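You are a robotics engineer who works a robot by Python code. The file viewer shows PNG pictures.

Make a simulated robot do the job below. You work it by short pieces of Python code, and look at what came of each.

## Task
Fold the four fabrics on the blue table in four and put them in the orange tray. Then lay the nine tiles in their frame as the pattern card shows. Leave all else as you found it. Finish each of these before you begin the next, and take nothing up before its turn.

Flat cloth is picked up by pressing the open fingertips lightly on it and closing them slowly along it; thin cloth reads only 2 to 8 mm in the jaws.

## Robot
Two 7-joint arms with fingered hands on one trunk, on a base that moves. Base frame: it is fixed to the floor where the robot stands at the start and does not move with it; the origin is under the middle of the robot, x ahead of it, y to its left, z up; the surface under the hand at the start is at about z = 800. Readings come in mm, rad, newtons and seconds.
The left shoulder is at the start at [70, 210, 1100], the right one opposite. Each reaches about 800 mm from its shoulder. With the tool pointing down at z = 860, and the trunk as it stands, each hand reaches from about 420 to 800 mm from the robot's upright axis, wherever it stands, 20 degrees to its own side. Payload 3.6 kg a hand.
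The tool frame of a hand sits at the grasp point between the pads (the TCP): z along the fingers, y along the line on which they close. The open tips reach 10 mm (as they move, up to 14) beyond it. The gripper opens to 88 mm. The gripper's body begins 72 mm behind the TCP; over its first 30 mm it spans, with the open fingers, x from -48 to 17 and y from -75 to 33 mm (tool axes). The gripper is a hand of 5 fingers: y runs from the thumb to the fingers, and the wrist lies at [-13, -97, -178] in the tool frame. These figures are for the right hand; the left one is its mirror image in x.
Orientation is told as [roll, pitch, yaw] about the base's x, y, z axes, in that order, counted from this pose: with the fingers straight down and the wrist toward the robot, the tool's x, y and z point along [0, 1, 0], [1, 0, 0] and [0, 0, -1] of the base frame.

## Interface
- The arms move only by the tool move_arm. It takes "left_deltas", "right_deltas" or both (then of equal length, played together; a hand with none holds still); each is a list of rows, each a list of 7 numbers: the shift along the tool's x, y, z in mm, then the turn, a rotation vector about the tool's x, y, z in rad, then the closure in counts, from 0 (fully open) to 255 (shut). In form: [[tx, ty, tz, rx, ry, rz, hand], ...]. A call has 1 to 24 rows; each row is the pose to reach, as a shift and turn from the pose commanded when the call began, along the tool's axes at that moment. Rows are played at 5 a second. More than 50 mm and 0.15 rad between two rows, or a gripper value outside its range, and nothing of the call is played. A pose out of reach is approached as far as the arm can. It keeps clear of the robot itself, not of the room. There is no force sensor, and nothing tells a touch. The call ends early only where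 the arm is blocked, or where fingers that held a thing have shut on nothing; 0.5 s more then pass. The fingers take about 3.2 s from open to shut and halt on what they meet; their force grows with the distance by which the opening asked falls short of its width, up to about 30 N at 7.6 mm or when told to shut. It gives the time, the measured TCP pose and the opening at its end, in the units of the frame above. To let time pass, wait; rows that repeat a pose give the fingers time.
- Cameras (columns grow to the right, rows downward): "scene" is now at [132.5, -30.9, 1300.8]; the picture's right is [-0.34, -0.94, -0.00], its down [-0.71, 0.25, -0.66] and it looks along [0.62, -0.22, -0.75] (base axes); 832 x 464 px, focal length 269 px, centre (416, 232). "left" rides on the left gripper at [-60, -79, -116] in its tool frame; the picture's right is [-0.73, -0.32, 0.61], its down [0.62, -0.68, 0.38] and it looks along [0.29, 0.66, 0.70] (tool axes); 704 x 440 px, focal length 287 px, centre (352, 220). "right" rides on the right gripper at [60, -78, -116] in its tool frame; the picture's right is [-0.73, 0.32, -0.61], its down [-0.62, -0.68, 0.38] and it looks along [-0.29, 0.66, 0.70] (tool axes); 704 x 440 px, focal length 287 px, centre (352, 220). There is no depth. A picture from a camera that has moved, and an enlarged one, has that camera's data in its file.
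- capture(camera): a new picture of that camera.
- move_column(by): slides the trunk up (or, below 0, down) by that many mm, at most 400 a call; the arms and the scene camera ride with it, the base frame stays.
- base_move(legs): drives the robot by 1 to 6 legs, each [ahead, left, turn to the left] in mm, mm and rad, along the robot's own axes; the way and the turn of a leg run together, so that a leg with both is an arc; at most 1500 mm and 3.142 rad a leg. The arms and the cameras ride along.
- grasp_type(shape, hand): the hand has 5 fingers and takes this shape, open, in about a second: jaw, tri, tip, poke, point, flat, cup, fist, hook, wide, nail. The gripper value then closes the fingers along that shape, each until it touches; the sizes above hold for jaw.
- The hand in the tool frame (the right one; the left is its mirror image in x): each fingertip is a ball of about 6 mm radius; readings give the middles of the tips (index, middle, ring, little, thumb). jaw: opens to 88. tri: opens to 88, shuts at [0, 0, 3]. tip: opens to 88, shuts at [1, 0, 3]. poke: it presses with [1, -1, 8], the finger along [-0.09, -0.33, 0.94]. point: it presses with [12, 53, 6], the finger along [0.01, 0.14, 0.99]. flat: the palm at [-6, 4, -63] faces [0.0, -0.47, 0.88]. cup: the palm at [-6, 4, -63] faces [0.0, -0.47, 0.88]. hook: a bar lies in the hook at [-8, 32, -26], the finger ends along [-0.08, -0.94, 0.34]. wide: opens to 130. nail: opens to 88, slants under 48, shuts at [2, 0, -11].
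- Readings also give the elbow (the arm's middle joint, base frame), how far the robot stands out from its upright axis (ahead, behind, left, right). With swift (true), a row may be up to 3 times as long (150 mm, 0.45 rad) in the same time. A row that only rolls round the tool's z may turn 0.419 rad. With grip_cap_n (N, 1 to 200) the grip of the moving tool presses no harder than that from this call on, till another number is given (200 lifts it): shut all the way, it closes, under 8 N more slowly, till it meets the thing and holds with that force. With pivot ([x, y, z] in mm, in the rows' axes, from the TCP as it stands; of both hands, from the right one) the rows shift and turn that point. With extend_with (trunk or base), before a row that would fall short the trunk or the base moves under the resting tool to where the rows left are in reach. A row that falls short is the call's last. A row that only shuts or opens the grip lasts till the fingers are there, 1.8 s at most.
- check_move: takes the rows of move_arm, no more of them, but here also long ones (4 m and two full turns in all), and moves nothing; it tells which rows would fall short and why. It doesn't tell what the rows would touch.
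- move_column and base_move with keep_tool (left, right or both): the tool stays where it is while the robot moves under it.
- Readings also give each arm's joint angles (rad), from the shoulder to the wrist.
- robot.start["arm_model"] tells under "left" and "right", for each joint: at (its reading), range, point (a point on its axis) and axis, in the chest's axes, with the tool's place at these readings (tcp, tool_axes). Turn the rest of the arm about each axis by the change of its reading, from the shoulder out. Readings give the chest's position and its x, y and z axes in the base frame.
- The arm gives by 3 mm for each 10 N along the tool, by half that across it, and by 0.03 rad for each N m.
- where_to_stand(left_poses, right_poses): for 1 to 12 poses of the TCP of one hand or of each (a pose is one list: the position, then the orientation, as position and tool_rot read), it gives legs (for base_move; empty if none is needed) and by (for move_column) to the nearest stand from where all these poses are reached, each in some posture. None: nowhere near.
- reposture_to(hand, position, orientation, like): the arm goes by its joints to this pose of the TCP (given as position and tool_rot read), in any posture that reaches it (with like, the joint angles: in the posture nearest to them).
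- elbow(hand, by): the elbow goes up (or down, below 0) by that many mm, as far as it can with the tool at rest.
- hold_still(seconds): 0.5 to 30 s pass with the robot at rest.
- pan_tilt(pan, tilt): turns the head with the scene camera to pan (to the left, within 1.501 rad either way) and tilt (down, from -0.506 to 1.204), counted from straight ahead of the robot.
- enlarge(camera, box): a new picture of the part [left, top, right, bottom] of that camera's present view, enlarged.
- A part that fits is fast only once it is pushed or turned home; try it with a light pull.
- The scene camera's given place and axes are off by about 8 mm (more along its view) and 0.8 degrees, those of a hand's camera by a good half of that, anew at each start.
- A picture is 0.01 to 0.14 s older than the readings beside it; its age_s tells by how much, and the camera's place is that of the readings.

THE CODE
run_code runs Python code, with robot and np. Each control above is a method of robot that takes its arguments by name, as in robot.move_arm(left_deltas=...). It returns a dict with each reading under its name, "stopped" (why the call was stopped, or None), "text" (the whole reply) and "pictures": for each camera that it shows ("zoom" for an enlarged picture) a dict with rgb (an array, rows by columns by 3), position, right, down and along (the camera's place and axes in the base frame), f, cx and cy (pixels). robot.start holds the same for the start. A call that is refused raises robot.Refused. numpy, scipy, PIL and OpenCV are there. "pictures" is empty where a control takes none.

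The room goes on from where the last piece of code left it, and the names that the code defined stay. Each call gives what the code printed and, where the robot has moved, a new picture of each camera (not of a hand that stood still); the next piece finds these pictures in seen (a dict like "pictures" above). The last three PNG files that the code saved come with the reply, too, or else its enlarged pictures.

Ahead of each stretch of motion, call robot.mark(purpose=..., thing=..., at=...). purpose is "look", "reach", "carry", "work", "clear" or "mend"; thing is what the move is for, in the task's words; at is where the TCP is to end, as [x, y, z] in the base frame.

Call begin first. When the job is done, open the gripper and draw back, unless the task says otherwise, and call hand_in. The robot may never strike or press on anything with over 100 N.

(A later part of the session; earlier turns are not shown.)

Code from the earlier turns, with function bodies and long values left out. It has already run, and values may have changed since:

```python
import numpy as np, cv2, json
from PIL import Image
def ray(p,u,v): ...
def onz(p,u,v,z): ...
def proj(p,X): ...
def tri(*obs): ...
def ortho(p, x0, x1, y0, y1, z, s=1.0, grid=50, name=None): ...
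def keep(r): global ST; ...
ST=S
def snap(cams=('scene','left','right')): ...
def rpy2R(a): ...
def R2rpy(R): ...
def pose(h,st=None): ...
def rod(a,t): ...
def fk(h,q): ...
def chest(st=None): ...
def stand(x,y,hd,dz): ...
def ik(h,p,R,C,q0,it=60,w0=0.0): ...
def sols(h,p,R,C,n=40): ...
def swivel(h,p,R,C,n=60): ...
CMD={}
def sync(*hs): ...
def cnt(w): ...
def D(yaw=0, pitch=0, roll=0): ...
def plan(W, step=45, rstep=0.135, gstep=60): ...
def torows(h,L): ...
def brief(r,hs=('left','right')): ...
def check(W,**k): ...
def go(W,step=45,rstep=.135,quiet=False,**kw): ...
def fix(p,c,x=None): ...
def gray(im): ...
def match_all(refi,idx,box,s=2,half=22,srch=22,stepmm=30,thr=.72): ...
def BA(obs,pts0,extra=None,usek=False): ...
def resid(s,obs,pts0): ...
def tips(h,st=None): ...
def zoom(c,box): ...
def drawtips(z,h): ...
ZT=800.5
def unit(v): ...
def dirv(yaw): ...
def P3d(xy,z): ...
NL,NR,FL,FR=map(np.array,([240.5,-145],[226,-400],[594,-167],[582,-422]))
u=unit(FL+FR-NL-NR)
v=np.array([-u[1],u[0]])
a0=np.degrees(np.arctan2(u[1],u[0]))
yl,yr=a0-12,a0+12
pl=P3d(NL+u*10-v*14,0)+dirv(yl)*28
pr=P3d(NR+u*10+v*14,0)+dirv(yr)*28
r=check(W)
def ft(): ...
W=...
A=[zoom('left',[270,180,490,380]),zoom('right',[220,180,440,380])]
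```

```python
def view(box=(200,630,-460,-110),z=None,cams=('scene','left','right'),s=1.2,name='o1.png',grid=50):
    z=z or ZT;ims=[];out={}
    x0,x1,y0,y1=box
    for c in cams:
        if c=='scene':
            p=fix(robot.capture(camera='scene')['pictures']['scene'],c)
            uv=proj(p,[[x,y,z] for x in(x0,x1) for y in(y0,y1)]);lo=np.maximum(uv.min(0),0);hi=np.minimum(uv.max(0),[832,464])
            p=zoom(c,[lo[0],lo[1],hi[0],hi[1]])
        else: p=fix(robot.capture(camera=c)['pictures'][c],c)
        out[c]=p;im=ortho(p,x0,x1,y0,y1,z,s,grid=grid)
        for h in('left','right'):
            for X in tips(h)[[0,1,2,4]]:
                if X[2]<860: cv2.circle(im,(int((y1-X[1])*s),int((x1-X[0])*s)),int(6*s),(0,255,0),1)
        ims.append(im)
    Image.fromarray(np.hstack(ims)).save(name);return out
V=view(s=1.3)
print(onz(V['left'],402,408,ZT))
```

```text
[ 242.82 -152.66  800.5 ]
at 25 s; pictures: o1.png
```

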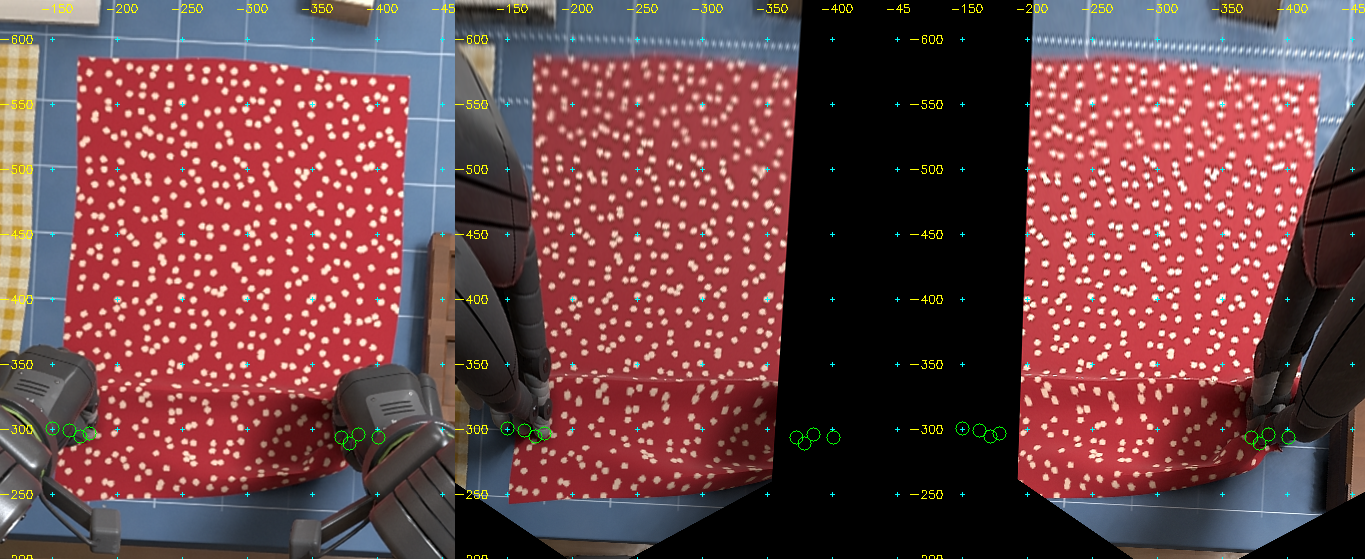

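```python
robot.mark(purpose='mend',thing='red fabric: grip left corner anew',at=[284,-180,808])
pl=P3d(np.array([243,-153])+u*13-v*18,0)+dirv(yl)*28;print(pl)
p0=CMD['left'][0]
go({'left':[(p0+[0,0,14],None,230,1),(pl+[0,0,821],None,cnt(44),6),(pl+[0,0,806.5],None,None,2)]});ft()
go({'left':[(None,None,cnt(22),5)]});ft()
A=[zoom('left',[270,180,490,380])]
```

```text
[ 281.84 -179.28    0.  ]
["left joints allow a turn about the tool's z of: [4.887, -1.047]"]
 left p=[ 281.3 -179.3  809.9] err=[-0.54 -0.02  3.4 ] rerr=[-0.11 -0.23 -0.08] w=43.2 elb=[-29.0, 51.0, 1003.0] q=[-0.31  0.45 -0.61  2.13 -0.15 -1.04  0.54]
 t 27.5 chest [-35.1, -277.1, 1280.7] stands [380.0, 270.0, 400.0, 390.0] stopped: None
left [[-5.1, 27.6, 2.8], [10.8, 27.3, 3.6], [22.9, 28.2, 0.8], [36.4, 30.0, -10.0], [-0.4, -28.2, 1.7]] z [807.2 806.3 809.1 819.8 808.1]
right [[5.0, 9.4, 2.8], [-8.2, 9.2, 2.0], [-22.4, 3.3, 0.5], [-35.8, 5.5, -11.0], [-0.2, 3.6, -0.5]] z [807.6 808.4 809.8 821.3 810.8]
["left joints allow a turn about the tool's z of: [4.887, -1.047]"]
 left p=[ 281.6 -179.7  809.2] err=[-0.24 -0.42  2.7 ] rerr=[-0.23 -0.29 -0.08] w=15.6 elb=[-30.0, 51.0, 1003.0] q=[-0.31  0.45 -0.61  2.13 -0.15 -1.04  0.54]
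 t 30.2 chest [-34.8, -277.2, 1280.5] stands [370.0, 270.0, 400.0, 390.0] stopped: None
left [[-5.1, 12.5, 2.1], [9.2, 12.5, 1.7], [22.4, 10.5, 0.8], [35.9, 13.2, -10.4], [-0.9, -5.8, -0.9]] z [807.2 807.5 808.3 819.5 810.1]
right [[5.0, 9.4, 2.8], [-8.2, 9.2, 2.0], [-22.4, 3.3, 0.5], [-35.8, 5.5, -11.0], [-0.2, 3.6, -0.5]] z [807.6 808.4 809.8 821.3 810.8]
at 30 s; pictures: scene, left, 062_zoom.png
```

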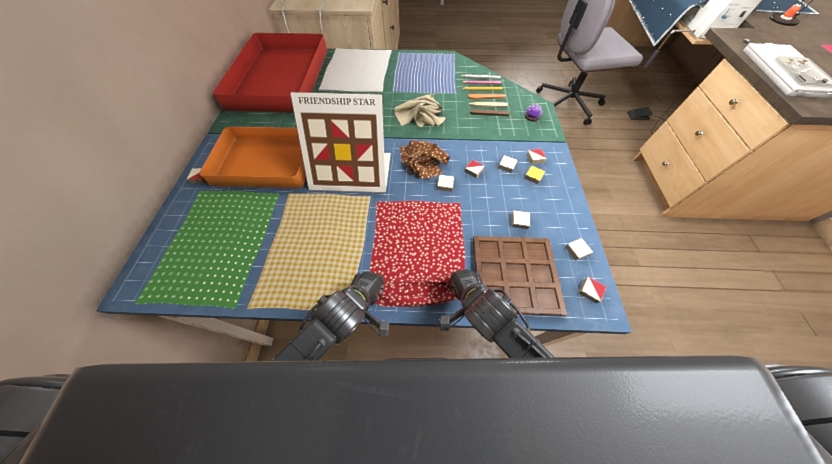

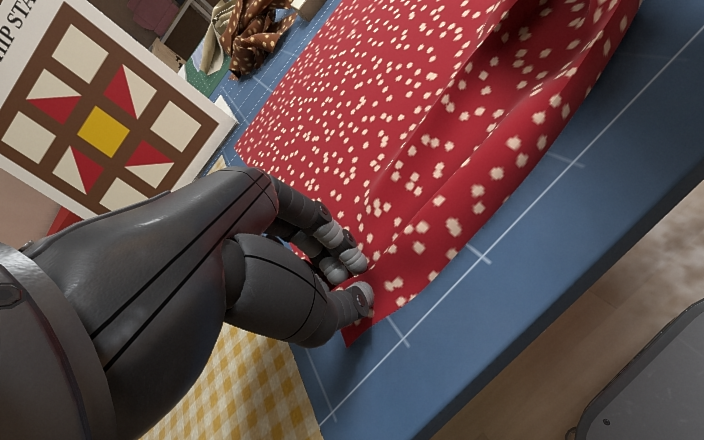

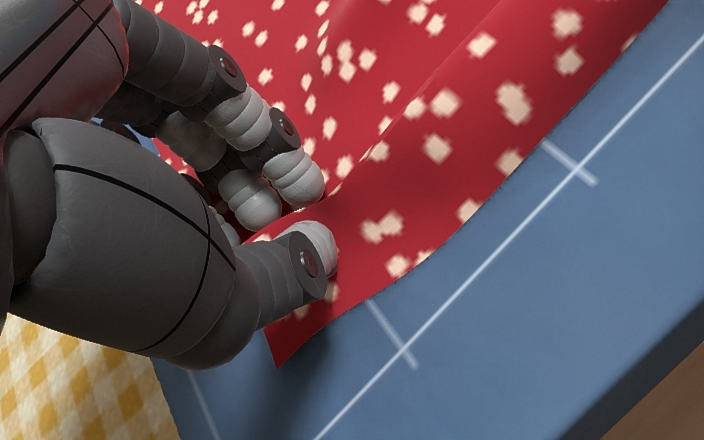

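```python
go({'left':[(None,None,255,4),(None,None,255,1)]});ft()
if ST['left_width']>1:
    robot.mark(purpose='work',thing='red fabric: first fold',at=[520,-195,815])
    a=CMD['left'][0];b=CMD['right'][0];U=P3d(u,0)
    go({'left':[(a+U*18+[0,0,40],None,255,3)],'right':[(b+U*18+[0,0,39],None,255,3)]});ft()
V=view(s=1.3)
```

```text
["left joints allow a turn about the tool's z of: [4.887, -1.047]"]
 left p=[ 280.8 -180.1  809.9] err=[-1.04 -0.82  3.4 ] rerr=[-0.11 -0.29  0.04] w=6.8 elb=[-30.0, 51.0, 1003.0] q=[-0.31  0.45 -0.61  2.13 -0.15 -1.04  0.54]
 t 32.2 chest [-35.3, -277.4, 1280.5] stands [360.0, 270.0, 400.0, 390.0] stopped: None
left [[-6.1, 11.1, 2.8], [9.9, 8.4, 1.9], [22.8, 5.7, -0.3], [36.1, 7.5, -9.9], [-2.2, 0.4, -0.8]] z [807.2 808.  810.1 819.6 810.7]
right [[5.0, 9.4, 2.8], [-8.2, 9.2, 2.0], [-22.4, 3.3, 0.5], [-35.8, 5.5, -11.0], [-0.2, 3.6, -0.5]] z [807.6 808.4 809.8 821.3 810.8]
["left joints allow a turn about the tool's z of: [4.887, -0.873]", "right joints allow a turn about the tool's z of: [0.698, -5.061]"]
 left p=[ 299.1 -180.3  846.4] err=[-0.7   0.09 -0.1 ] rerr=[ 0.23 -0.17  0.04] w=2.3 elb=[-11.0, 50.0, 999.0] q=[-0.25  0.44 -0.59  2.22 -0.08 -1.18  0.5 ]
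 right p=[ 302.3 -380.1  846.5] err=[0.02 0.46 0.  ] rerr=[-0.23  0.   -0.43] w=2.5 elb=[-13.0, -598.0, 997.0] q=[-0.25  0.42 -0.6   2.22 -0.17 -1.22  0.61]
 t 34.2 chest [-33.9, -277.3, 1280.3] stands [380.0, 270.0, 400.0, 390.0] stopped: None
left [[-7.0, 7.9, 3.0], [8.1, 4.9, 0.3], [22.8, 4.3, 0.4], [36.4, 4.4, -10.3], [-1.4, 8.6, -4.1]] z [843.4 846.1 845.9 856.6 850.5]
right [[5.0, 8.3, 3.9], [-8.1, 7.6, 2.0], [-22.4, 3.3, 0.5], [-36.1, 4.9, -10.3], [-1.0, 3.0, -1.0]] z [842.6 844.5 846.  856.8 847.5]
at 34 s; pictures: scene, right, left, o1.png
```

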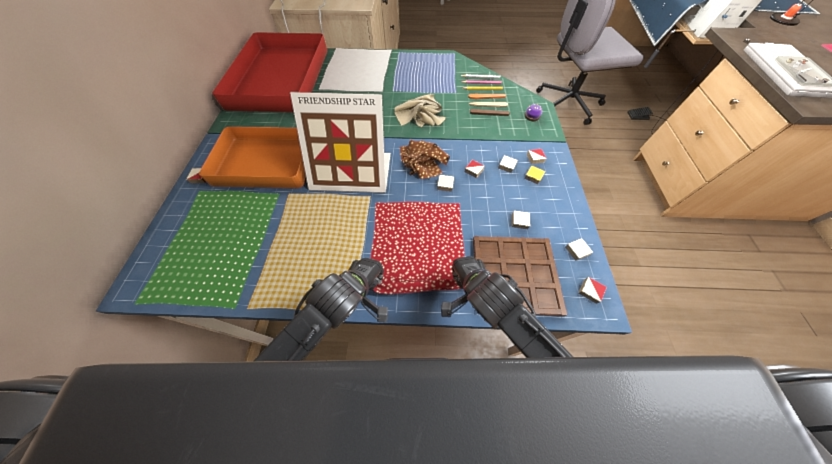

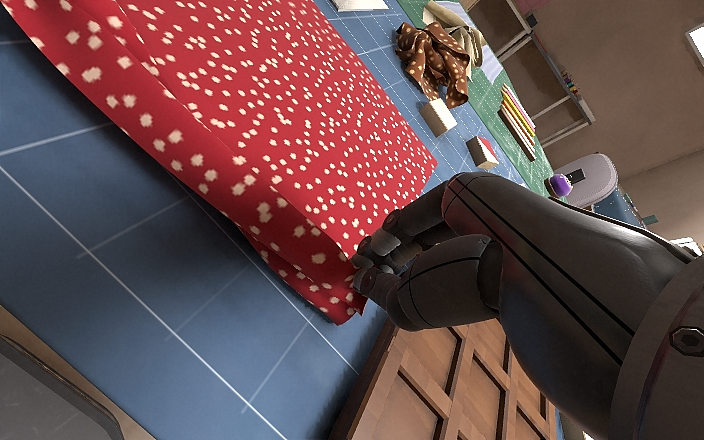

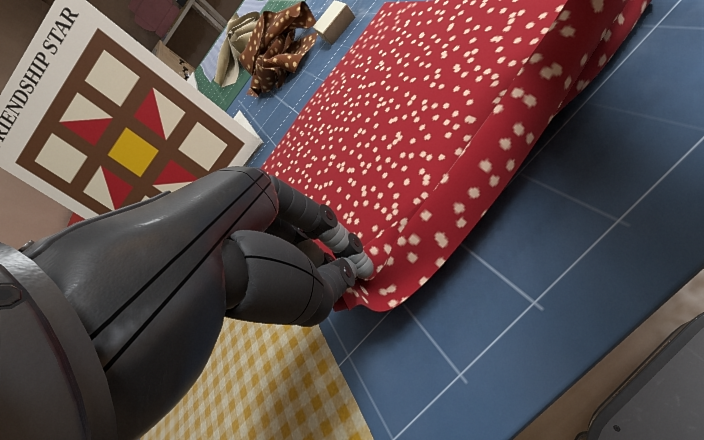

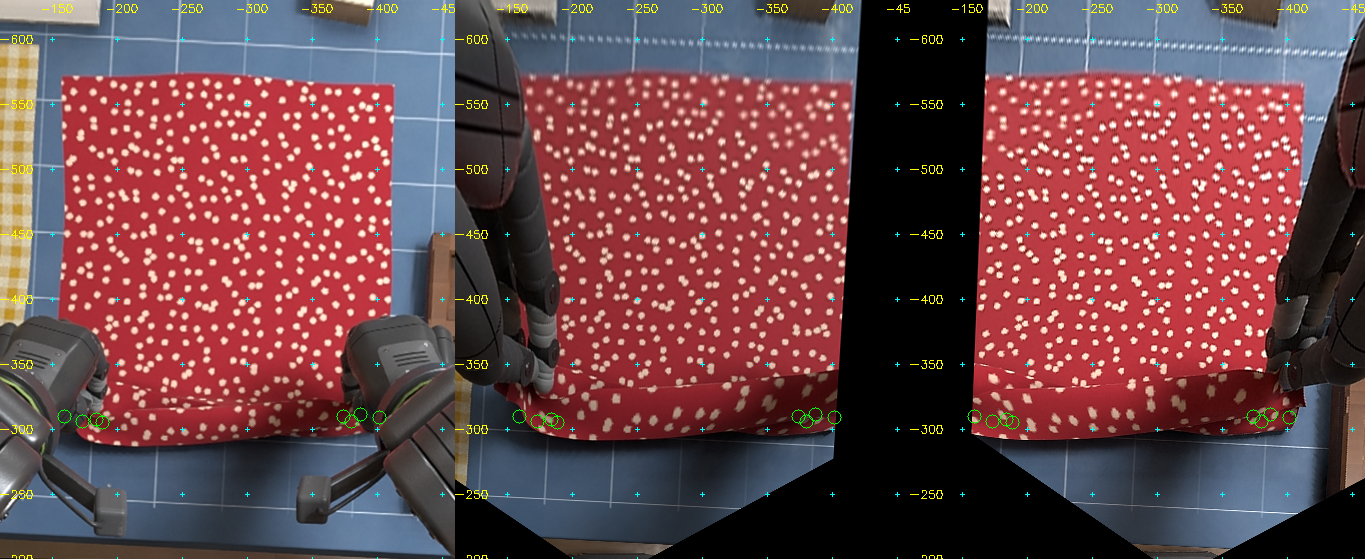

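```python
Lp=[(335,890),(365,915),(398,922),(432,912),(468,884),(500,850),(515,832)]
W={'left':[([x,-181,z],None,255) for x,z in Lp],'right':[([x-2,-384,z],None,255) for x,z in Lp]}
go(W,step=30);ft()
V=view(box=(330,630,-460,-110),s=1.3)
Z=zoom('scene',[340,180,500,290])
Image.fromarray(Z['rgb']).save('o2.png')
```

```text
["left joints allow a turn about the tool's z of: [1.745, -0.873]", "right joints allow a turn about the tool's z of: [0.524, -1.92]"]
 left p=[ 514.4 -181.6  832. ] err=[-0.6 -0.6  0. ] rerr=[ 0.23 -0.17  0.04] w=1.8 elb=[181.0, 21.0, 1024.0] q=[ 0.44  0.36 -0.74  1.5   0.29 -1.02  0.45]
 right p=[ 513.4 -382.8  832.7] err=[0.4 1.2 0.7] rerr=[-0.17 -0.11 -0.66] w=2.3 elb=[215.0, -615.0, 1065.0] q=[ 0.65  0.51 -1.11  1.52  0.31 -0.99  0.88]
 t 39.3 chest [-31.9, -277.5, 1280.7] stands [590.0, 270.0, 380.0, 420.0] stopped: None
left [[-7.3, 7.6, 2.9], [10.2, 3.9, 1.5], [23.6, 3.6, -0.2], [36.4, 4.4, -10.3], [0.1, 9.2, -4.0]] z [829.1 830.5 832.1 842.2 836. ]
right [[5.0, 8.3, 3.9], [-8.1, 7.6, 2.0], [-22.4, 3.3, 0.5], [-36.1, 4.9, -10.3], [-1.0, 3.0, -1.0]] z [828.8 830.7 832.3 843.1 833.7]
at 39 s; pictures: scene, right, left, o1.png, o2.png
```

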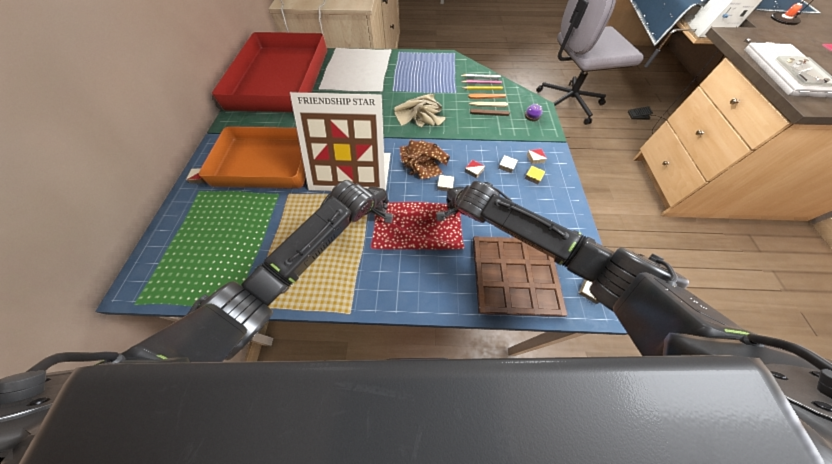

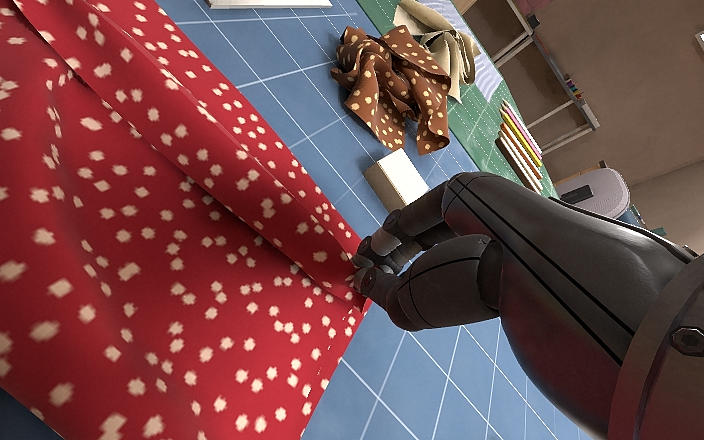

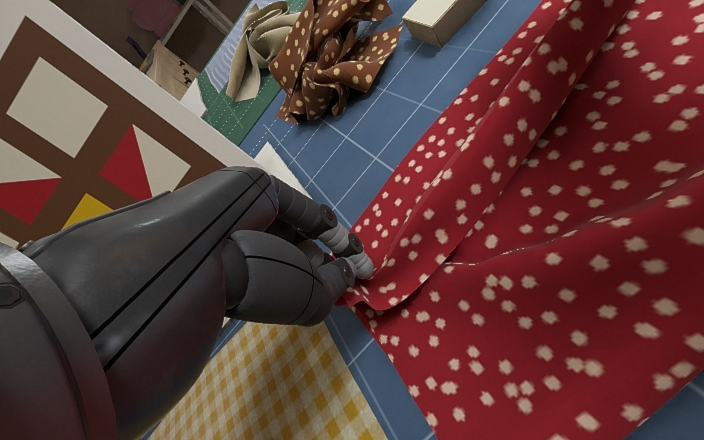

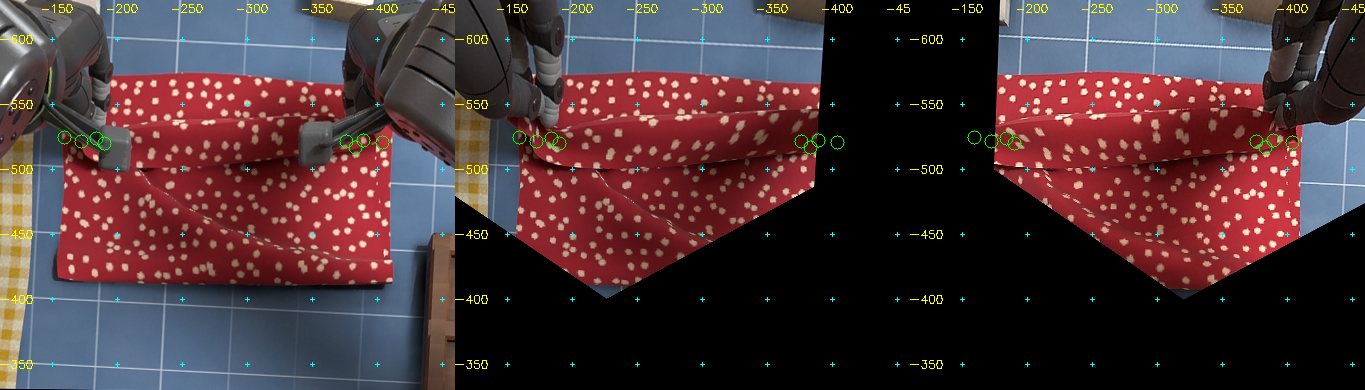

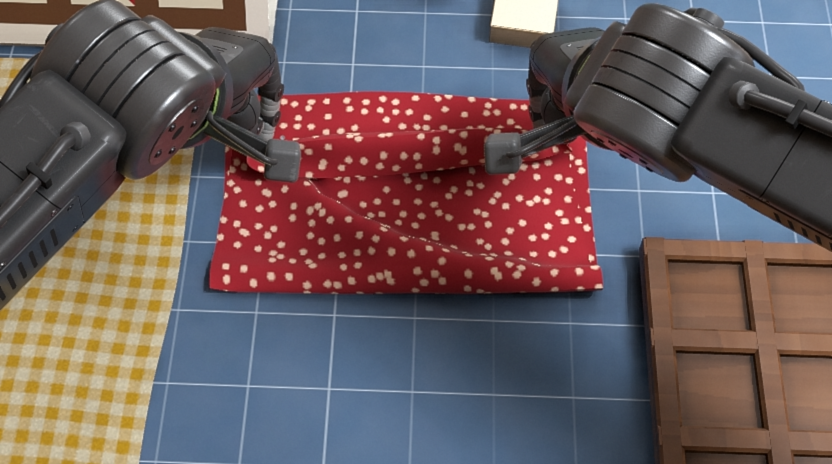

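```python
robot.mark(purpose='work',thing='red fabric: lay the edge down',at=[530,-183,819])
W={'left':[([513,-181,819],None,255,2),([528,-184,819],None,cnt(36),7)],'right':[([511,-384,819],None,255,2),([526,-382,819],None,cnt(36),7)]}
go(W);ft()
V=view(box=(330,630,-460,-110),s=1.3)
```

```text
["left joints allow a turn about the tool's z of: [1.571, -1.047]", "right joints allow a turn about the tool's z of: [0.698, -1.571]"]
 left p=[ 526.7 -184.7  818.6] err=[-1.3 -0.7 -0.4] rerr=[ 0.23 -0.17  0.04] w=34.1 elb=[189.0, 10.0, 1025.0] q=[ 0.47  0.32 -0.74  1.4   0.29 -0.96  0.42]
 right p=[ 527.3 -381.1  820.6] err=[1.3 0.9 1.6] rerr=[-0.17 -0.23 -0.54] w=33.8 elb=[221.0, -603.0, 1063.0] q=[ 0.66  0.47 -1.11  1.42  0.31 -0.94  0.86]
 t 42.4 chest [-31.2, -277.5, 1280.7] stands [620.0, 270.0, 360.0, 400.0] stopped: None
left [[-5.3, 24.3, 3.2], [9.9, 23.6, 3.1], [23.3, 24.6, 0.4], [36.8, 25.4, -9.5], [-0.7, -23.4, 3.1]] z [815.3 815.4 818.  827.9 815.6]
right [[5.2, 22.4, 2.7], [-8.8, 24.4, 3.8], [-23.8, 24.0, -0.4], [-35.7, 24.3, -10.6], [0.1, -25.7, 3.9]] z [817.9 816.9 821.2 831.4 816.6]
at 42 s; pictures: scene, right, left, o1.png
```

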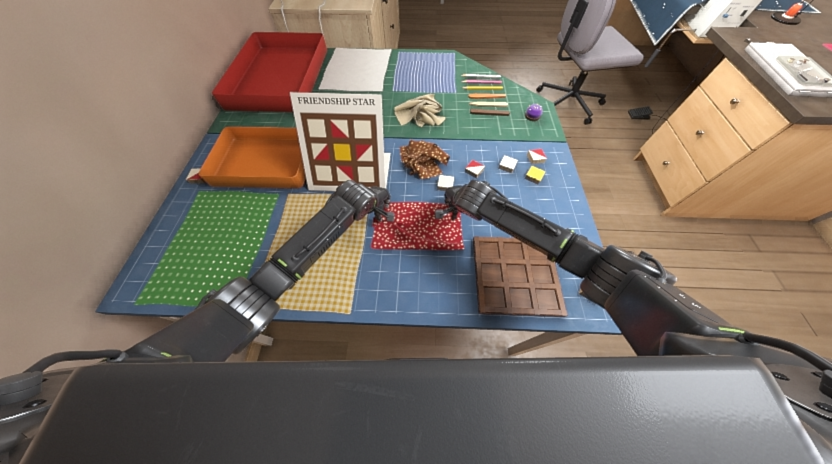

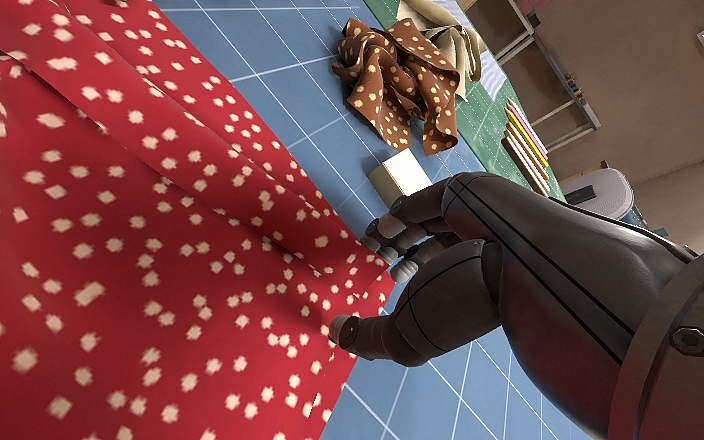

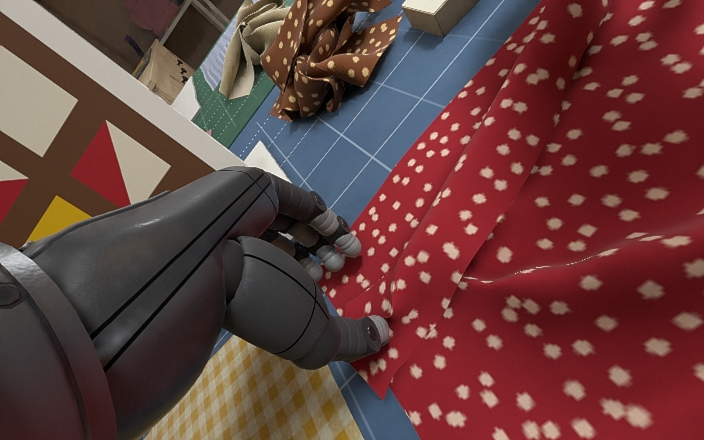

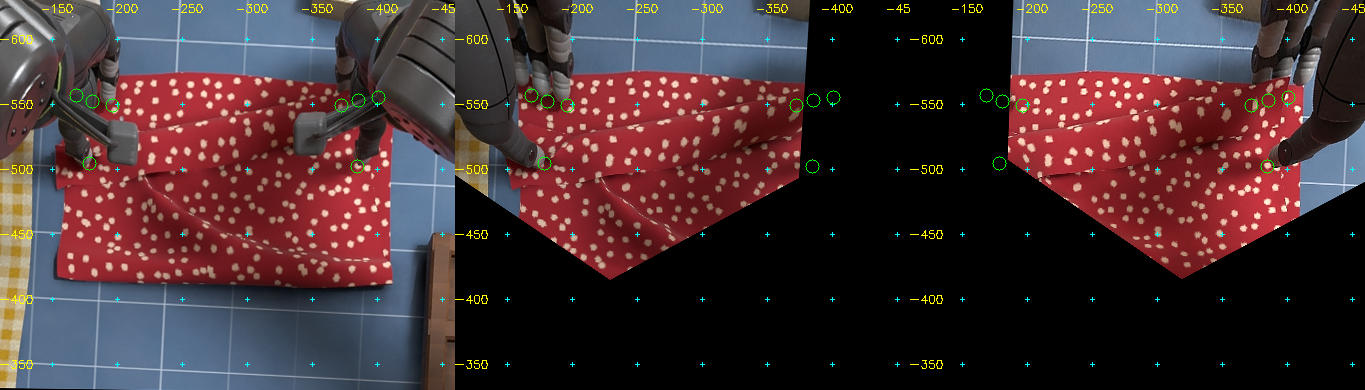

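```python
def thumb_at(T,R,w): return np.array(T,float)-R@np.array([0,-(w/2+6),3.])
Rl=D(yl,15)
robot.mark(purpose='work',thing='red fabric: stroke the edge flat',at=thumb_at([560,-178,812],Rl,26).tolist())
go({'left':[(thumb_at([505,-178,812],Rl,36),Rl,cnt(36),2),(thumb_at([560,-178,812],Rl,26),Rl,cnt(26),6)]});ft()
V=view(box=(330,630,-460,-110),s=1.3)
```

```text
["left joints allow a turn about the tool's z of: [0.524, -1.047]"]
 left p=[ 575.8 -182.4  819.4] err=[-1.13  0.31 -0.42] rerr=[0.22 0.16 0.03] w=26.7 elb=[188.0, 2.0, 1022.0] q=[ 0.46  0.29 -0.71  1.26  0.13 -0.62  0.47]
 t 44.4 chest [-30.9, -277.5, 1280.7] stands [660.0, 270.0, 360.0, 400.0] stopped: None
left [[-5.1, 19.1, 3.0], [9.0, 18.8, 3.5], [23.1, 18.2, -1.0], [35.8, 21.0, -9.9], [-0.1, -18.8, 1.8]] z [821.4 820.8 825.1 834.4 812.9]
right [[5.2, 22.4, 2.7], [-8.8, 24.4, 3.8], [-23.8, 24.0, -0.4], [-35.7, 24.3, -10.6], [0.1, -25.7, 3.9]] z [817.4 816.3 820.5 830.7 816. ]
at 44 s; pictures: scene, left, o1.png
```

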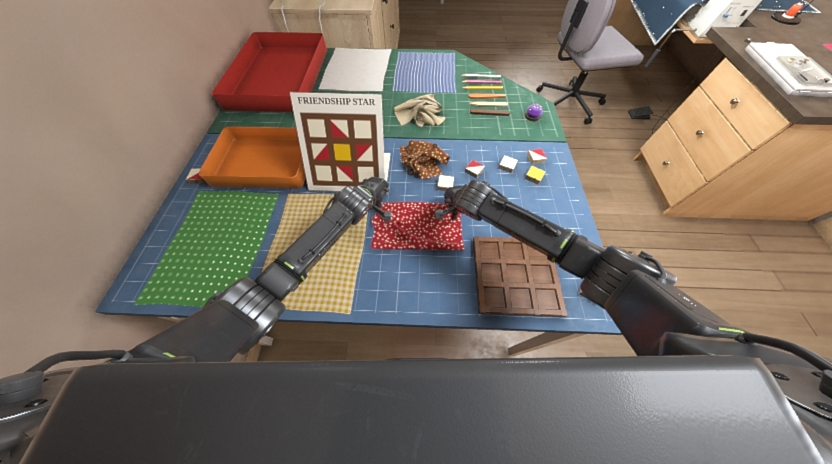

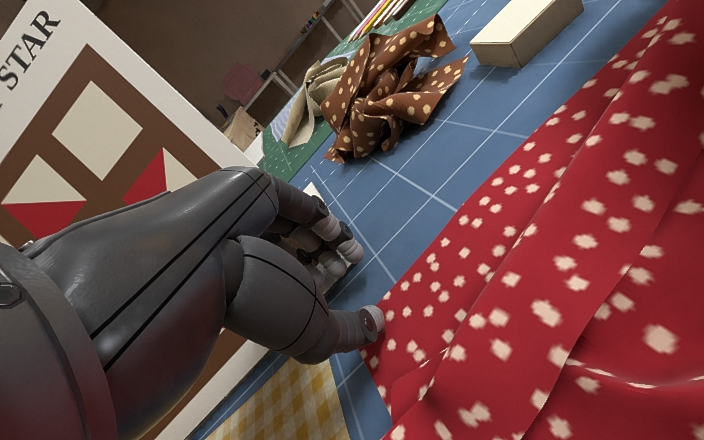

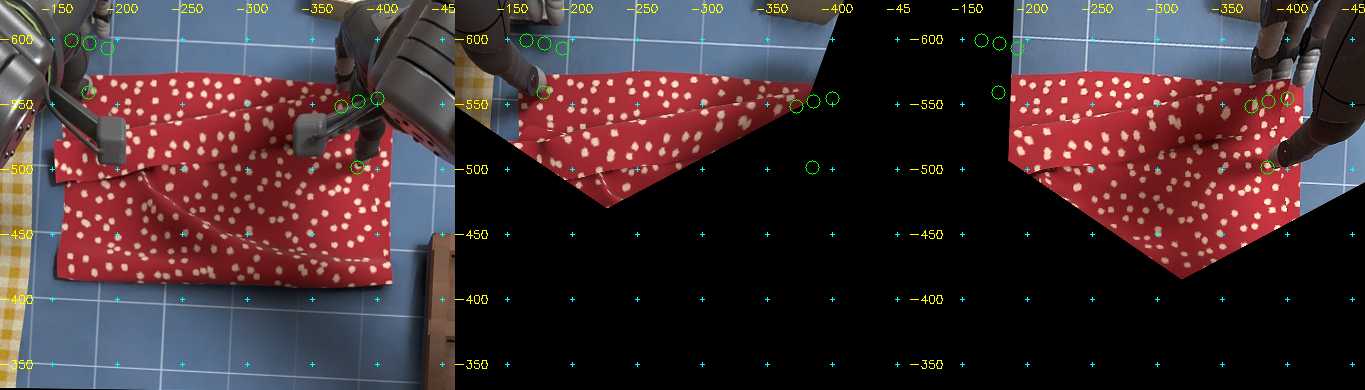

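```python
Z1=zoom('scene',[360,190,480,257]);Z2=zoom('left',[340,200,704,440]);Z3=zoom('right',[100,80,450,400])
```

```text
at 44 s; pictures: 090_zoom.png, 091_zoom.png, 092_zoom.png
```

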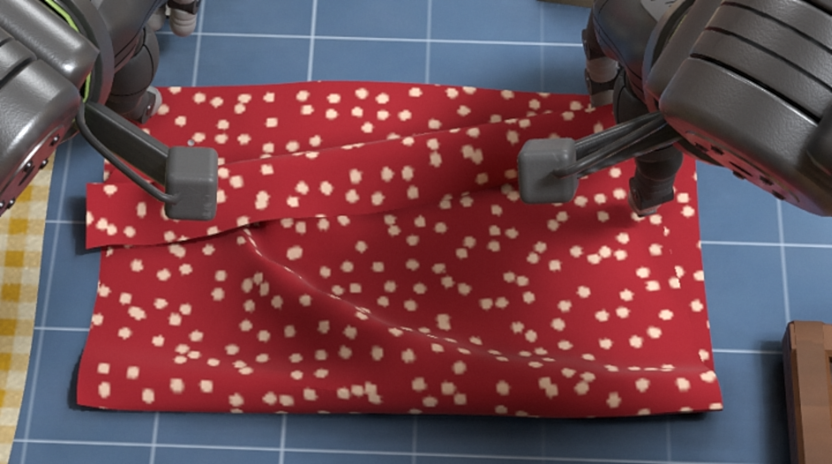

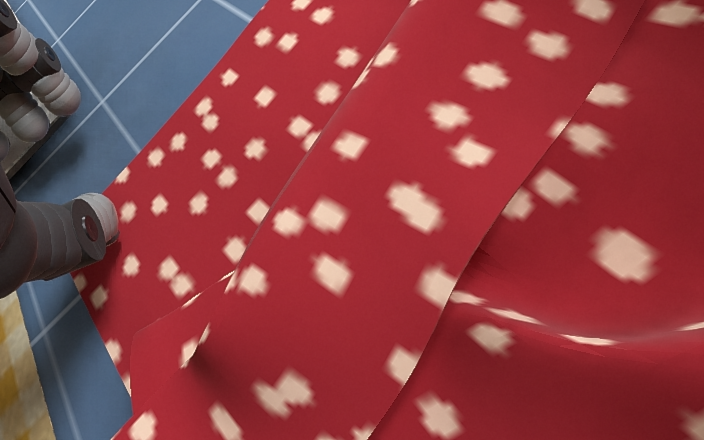

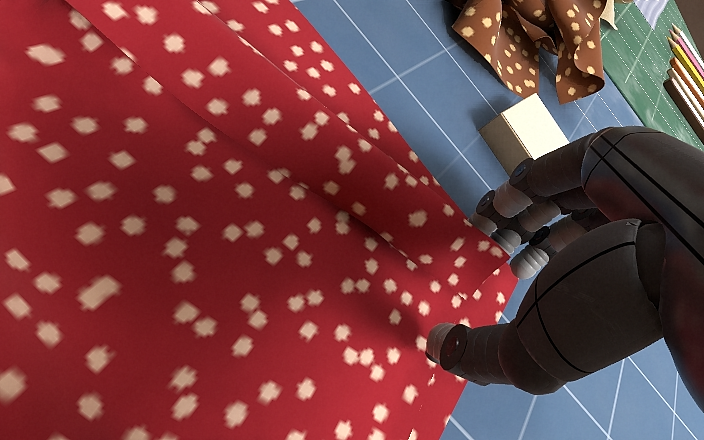

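```python
robot.mark(purpose='mend',thing='red fabric: roll the hem out',at=thumb_at([525,-172,809.5],Rl,26).tolist())
T=lambda x,y,z:(thumb_at([x,y,z],Rl,26),Rl,cnt(26))
go({'left':[T(550,-177,828),T(503,-172,828),T(498,-172,816),T(498,-172,808.5)]},step=30);ft()
go({'left':[T(525,-172,808.5)+(5,)]});ft()
V=view(box=(330,630,-460,-110),s=1.3)
```

```text
["left joints allow a turn about the tool's z of: [0.698, -1.047]"]
 left p=[ 513.5 -176.5  816.1] err=[-1.43  0.21 -0.22] rerr=[ 0.1   0.19 -0.08] w=26.8 elb=[137.0, 30.0, 1006.0] q=[ 0.28  0.38 -0.7   1.53  0.03 -0.69  0.57]
 t 45.8 chest [-31.4, -277.4, 1280.1] stands [620.0, 270.0, 380.0, 400.0] stopped: None
left [[-5.1, 19.1, 3.0], [9.0, 18.8, 3.5], [23.1, 18.2, -1.0], [35.8, 21.0, -9.9], [-0.1, -18.8, 1.8]] z [818.1 817.6 821.8 831.2 809.5]
right [[5.2, 22.4, 2.7], [-8.8, 24.4, 3.8], [-23.8, 24.0, -0.4], [-35.7, 24.3, -10.6], [0.1, -25.7, 3.9]] z [817.5 816.5 820.8 831.  816.2]
["left joints allow a turn about the tool's z of: [0.524, -0.873]"]
 left p=[ 540.8 -176.7  816.3] err=[-1.13  0.01 -0.02] rerr=[ 0.22  0.19 -0.08] w=26.8 elb=[160.0, 21.0, 1012.0] q=[ 0.36  0.35 -0.71  1.42  0.08 -0.66  0.54]
 t 47.3 chest [-31.3, -277.4, 1280.0] stands [620.0, 270.0, 380.0, 400.0] stopped: None
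left [[-5.1, 19.1, 3.0], [9.0, 18.8, 3.5], [23.1, 18.2, -1.0], [35.8, 21.0, -9.9], [-0.1, -18.8, 1.8]] z [818.3 817.7 822.  831.3 809.8]
right [[5.2, 22.4, 2.7], [-8.8, 24.4, 3.8], [-23.8, 24.0, -0.4], [-35.7, 24.3, -10.6], [0.1, -25.7, 3.9]] z [817.4 816.4 820.7 830.9 816.1]
at 47 s; pictures: scene, left, o1.png
```

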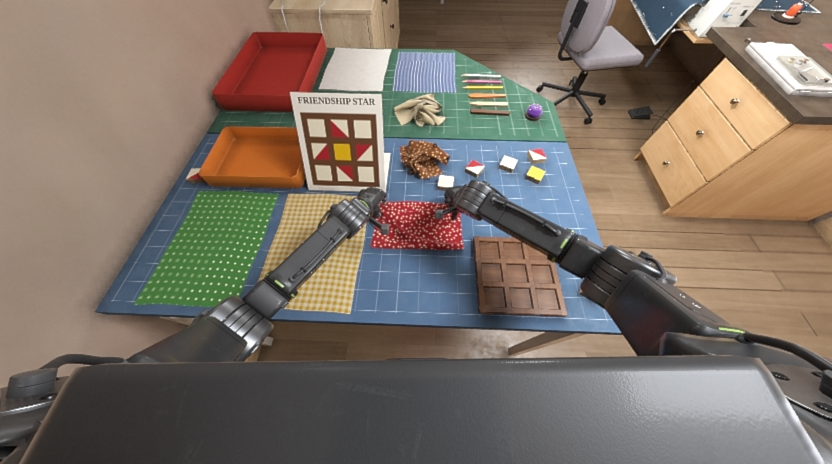

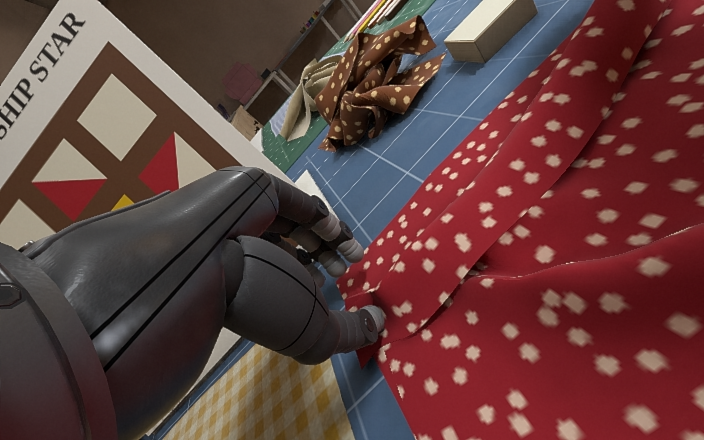

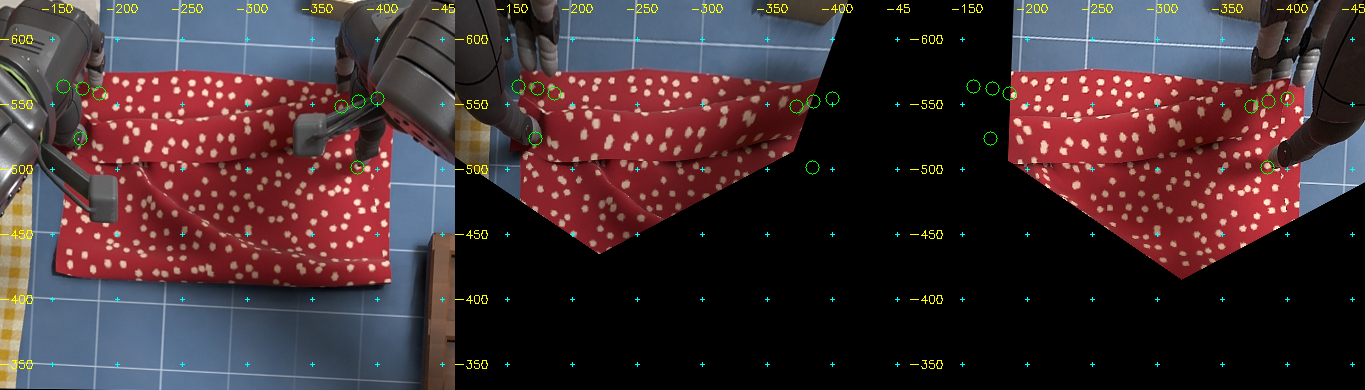

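```python
Rl2=D(yl,20)
T2=lambda x,y,z,w=20:(thumb_at([x,y,z],Rl2,w),Rl2,cnt(w))
go({'left':[T2(568,-172,808.5)+(7,)]});ft()
V=view(box=(330,630,-460,-110),s=1.3)
```

```text
["left joints allow a turn about the tool's z of: [0.524, -0.698]"]
 left p=[ 580.3 -176.4  817.2] err=[-1.2  -0.64  0.41] rerr=[ 0.29 -0.11 -0.02] w=19.2 elb=[181.0, 5.0, 1018.0] q=[ 0.43  0.3  -0.7   1.24  0.06 -0.5   0.52]
 t 49.1 chest [-31.5, -277.5, 1280.1] stands [660.0, 270.0, 360.0, 400.0] stopped: None
left [[-4.6, 15.7, 4.1], [9.2, 14.9, 2.8], [22.7, 16.6, 0.4], [35.4, 18.4, -10.1], [0.3, -16.8, 2.0]] z [818.6 819.6 822.4 832.8 809.7]
right [[5.2, 22.4, 2.7], [-8.8, 24.4, 3.8], [-23.8, 24.0, -0.4], [-35.7, 24.3, -10.6], [0.1, -25.7, 3.9]] z [817.5 816.5 820.8 831.  816.2]
at 49 s; pictures: scene, left, o1.png
```

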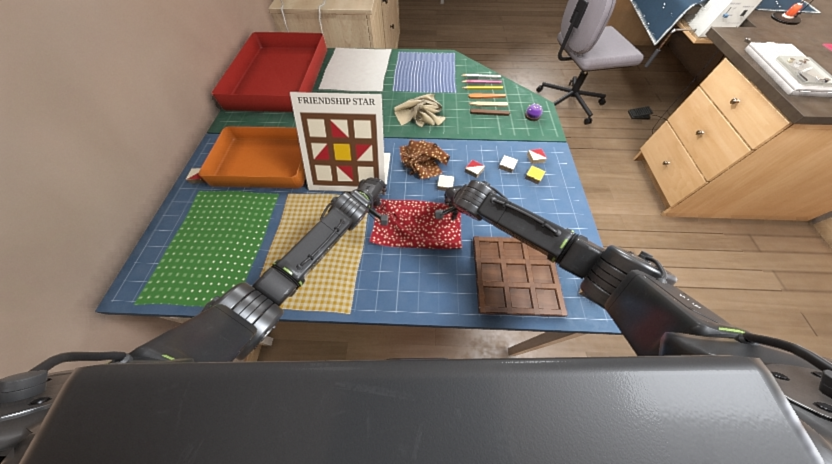

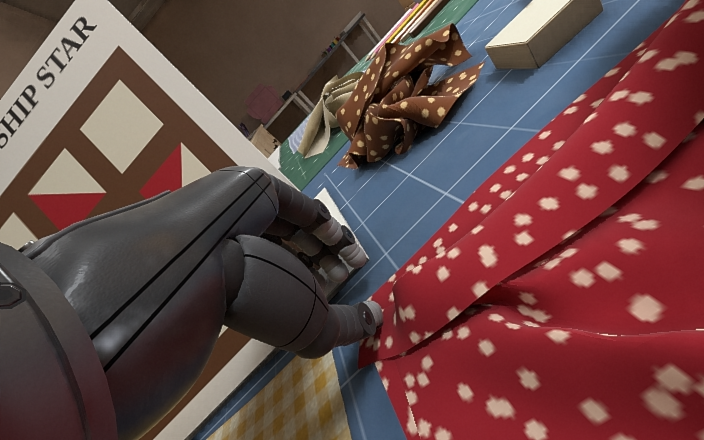

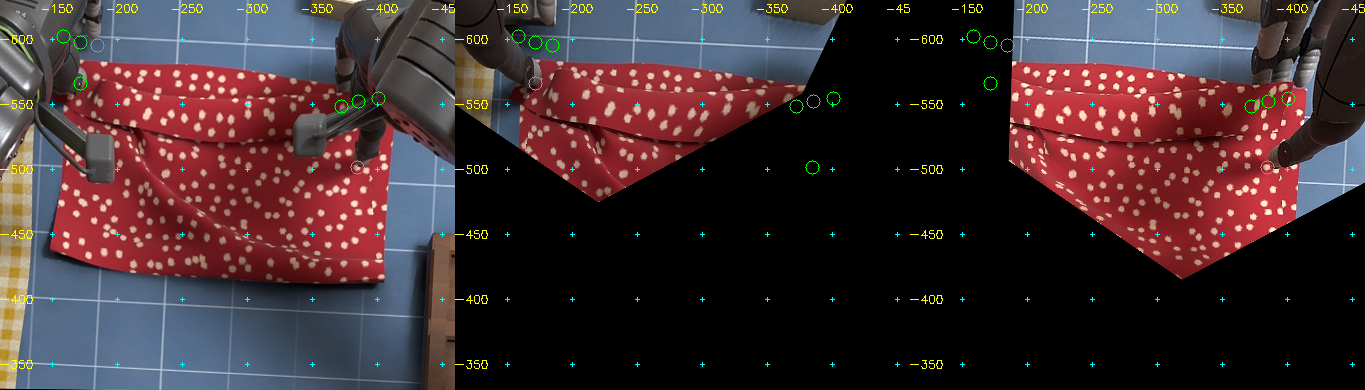

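```python
robot.mark(purpose='mend',thing='red fabric: take the hem to open the fold again',at=[555,-192,813])
a=CMD['left'][0];b=CMD['right'][0]
go({'left':[(a+[-3,0,14],None,None,1),([553,-192,830],D(-12),cnt(44),5)],'right':[(b+[0,0,10],None,None,1),([541,-368,830],D(10),cnt(44),5)]})
V=view(box=(330,630,-460,-110),s=1.3,z=806)
```

```text
["left joints allow a turn about the tool's z of: [1.396, -1.047]", "right joints allow a turn about the tool's z of: [0.698, -1.571]"]
 left p=[ 552.3 -192.4  830.3] err=[-0.7 -0.4  0.3] rerr=[ 0.17 -0.11  0.2 ] w=42.0 elb=[209.0, -7.0, 1033.0] q=[ 0.54  0.26 -0.74  1.31  0.26 -0.99  0.47]
 right p=[ 541.7 -366.7  830.9] err=[0.7 1.3 0.9] rerr=[-0.   -0.11 -0.08] w=42.9 elb=[233.0, -589.0, 1067.0] q=[ 0.7   0.42 -1.11  1.37  0.35 -0.95  0.81]
 t 50.8 chest [-30.8, -277.6, 1280.0] stands [650.0, 270.0, 350.0, 390.0] stopped: None
at 51 s; pictures: scene, right, left, o1.png
```

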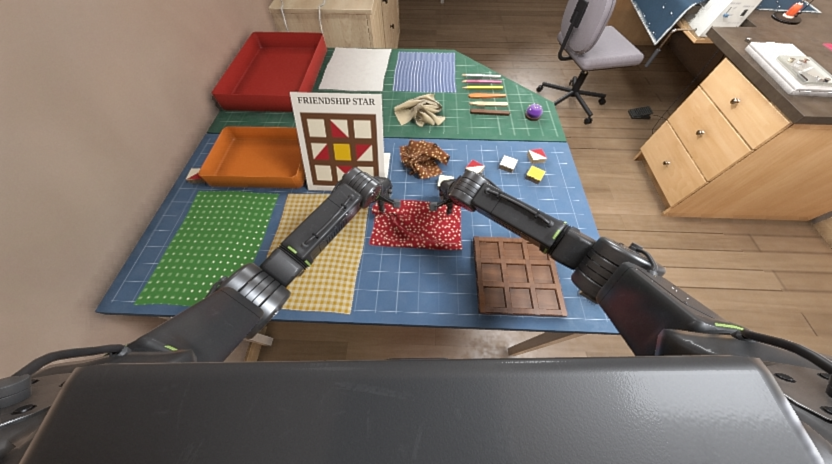

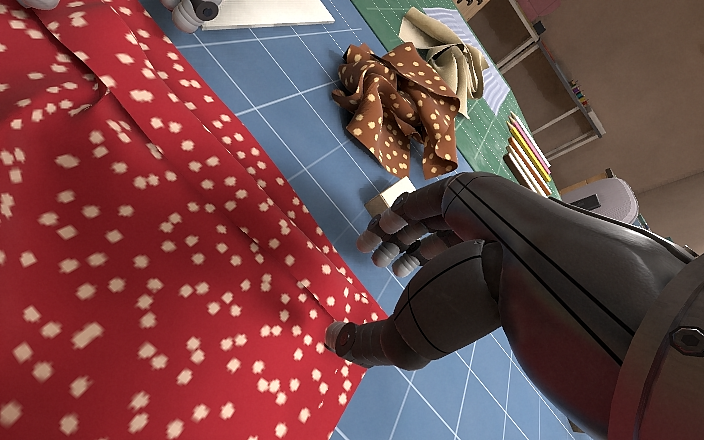

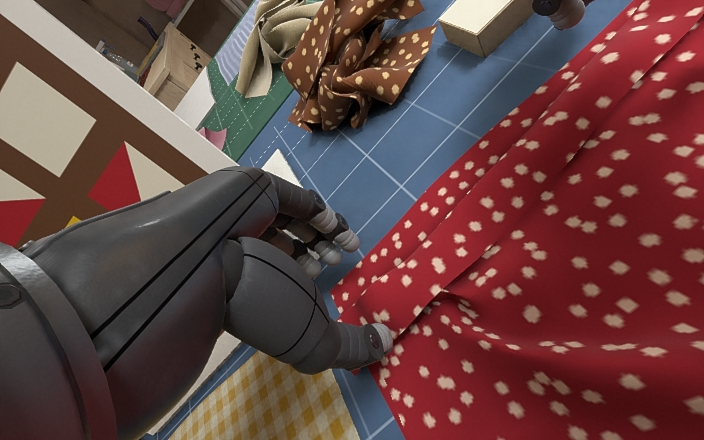

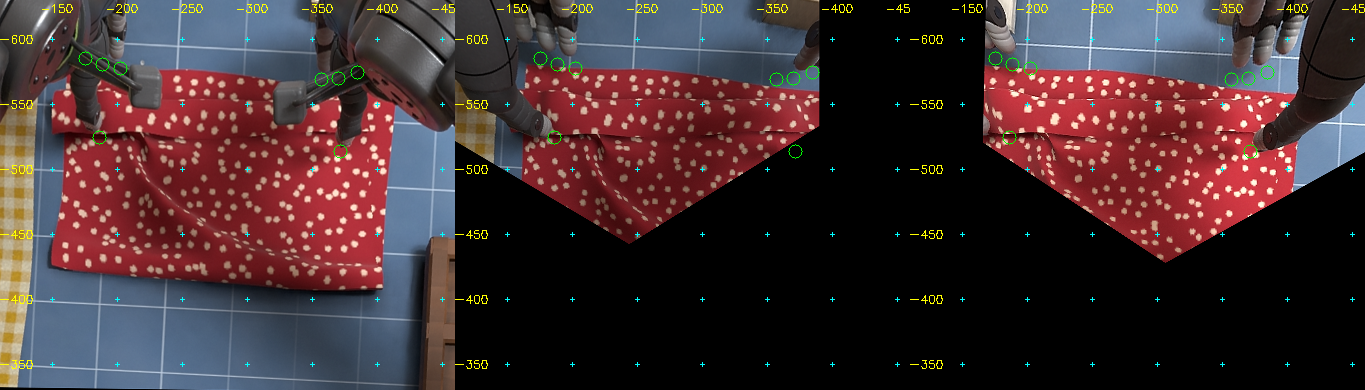

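```python
go({'left':[([546,-192,812.3],None,None,2),(None,None,255,11)],'right':[([536,-368,811.8],None,None,2),(None,None,255,11)]});ft()
if min(ST['left_width'],ST['right_width'])>.8:
    go({'left':[([532,-192,845],None,255,3)],'right':[([522,-368,845],None,255,3)]})
V=view(box=(330,630,-460,-110),s=1.3)
```

```text
["left joints allow a turn about the tool's z of: [1.396, -1.047]", "right joints allow a turn about the tool's z of: [0.873, -1.396]"]
 left p=[ 545.1 -192.5  811.9] err=[-0.9 -0.5 -0.4] rerr=[ 0.29 -0.11  0.09] w=1.8 elb=[203.0, -9.1, 1028.0] q=[ 0.52  0.25 -0.75  1.28  0.24 -0.94  0.48]
 right p=[ 536.5 -367.   813.3] err=[0.5 1.  1.5] rerr=[-0.   -0.11 -0.03] w=0.0 elb=[228.0, -586.0, 1061.0] q=[ 0.68  0.41 -1.11  1.34  0.32 -0.91  0.82]
 t 56.5 chest [-31.1, -277.5, 1280.0] stands [620.0, 270.0, 340.0, 390.0] stopped: None
left [[-4.7, 7.4, 2.5], [8.3, 7.3, 3.2], [23.6, 2.2, 0.2], [35.9, 4.2, -10.1], [0.3, 2.2, -0.9]] z [809.4 808.6 811.6 821.9 812.8]
right [[4.8, 2.1, 3.4], [-10.4, 2.1, 3.7], [-22.5, -2.0, 0.4], [-36.3, 0.1, -10.9], [-1.4, -0.9, 3.0]] z [809.9 809.6 812.9 824.3 810.3]
at 57 s; pictures: scene, right, left, o1.png
```

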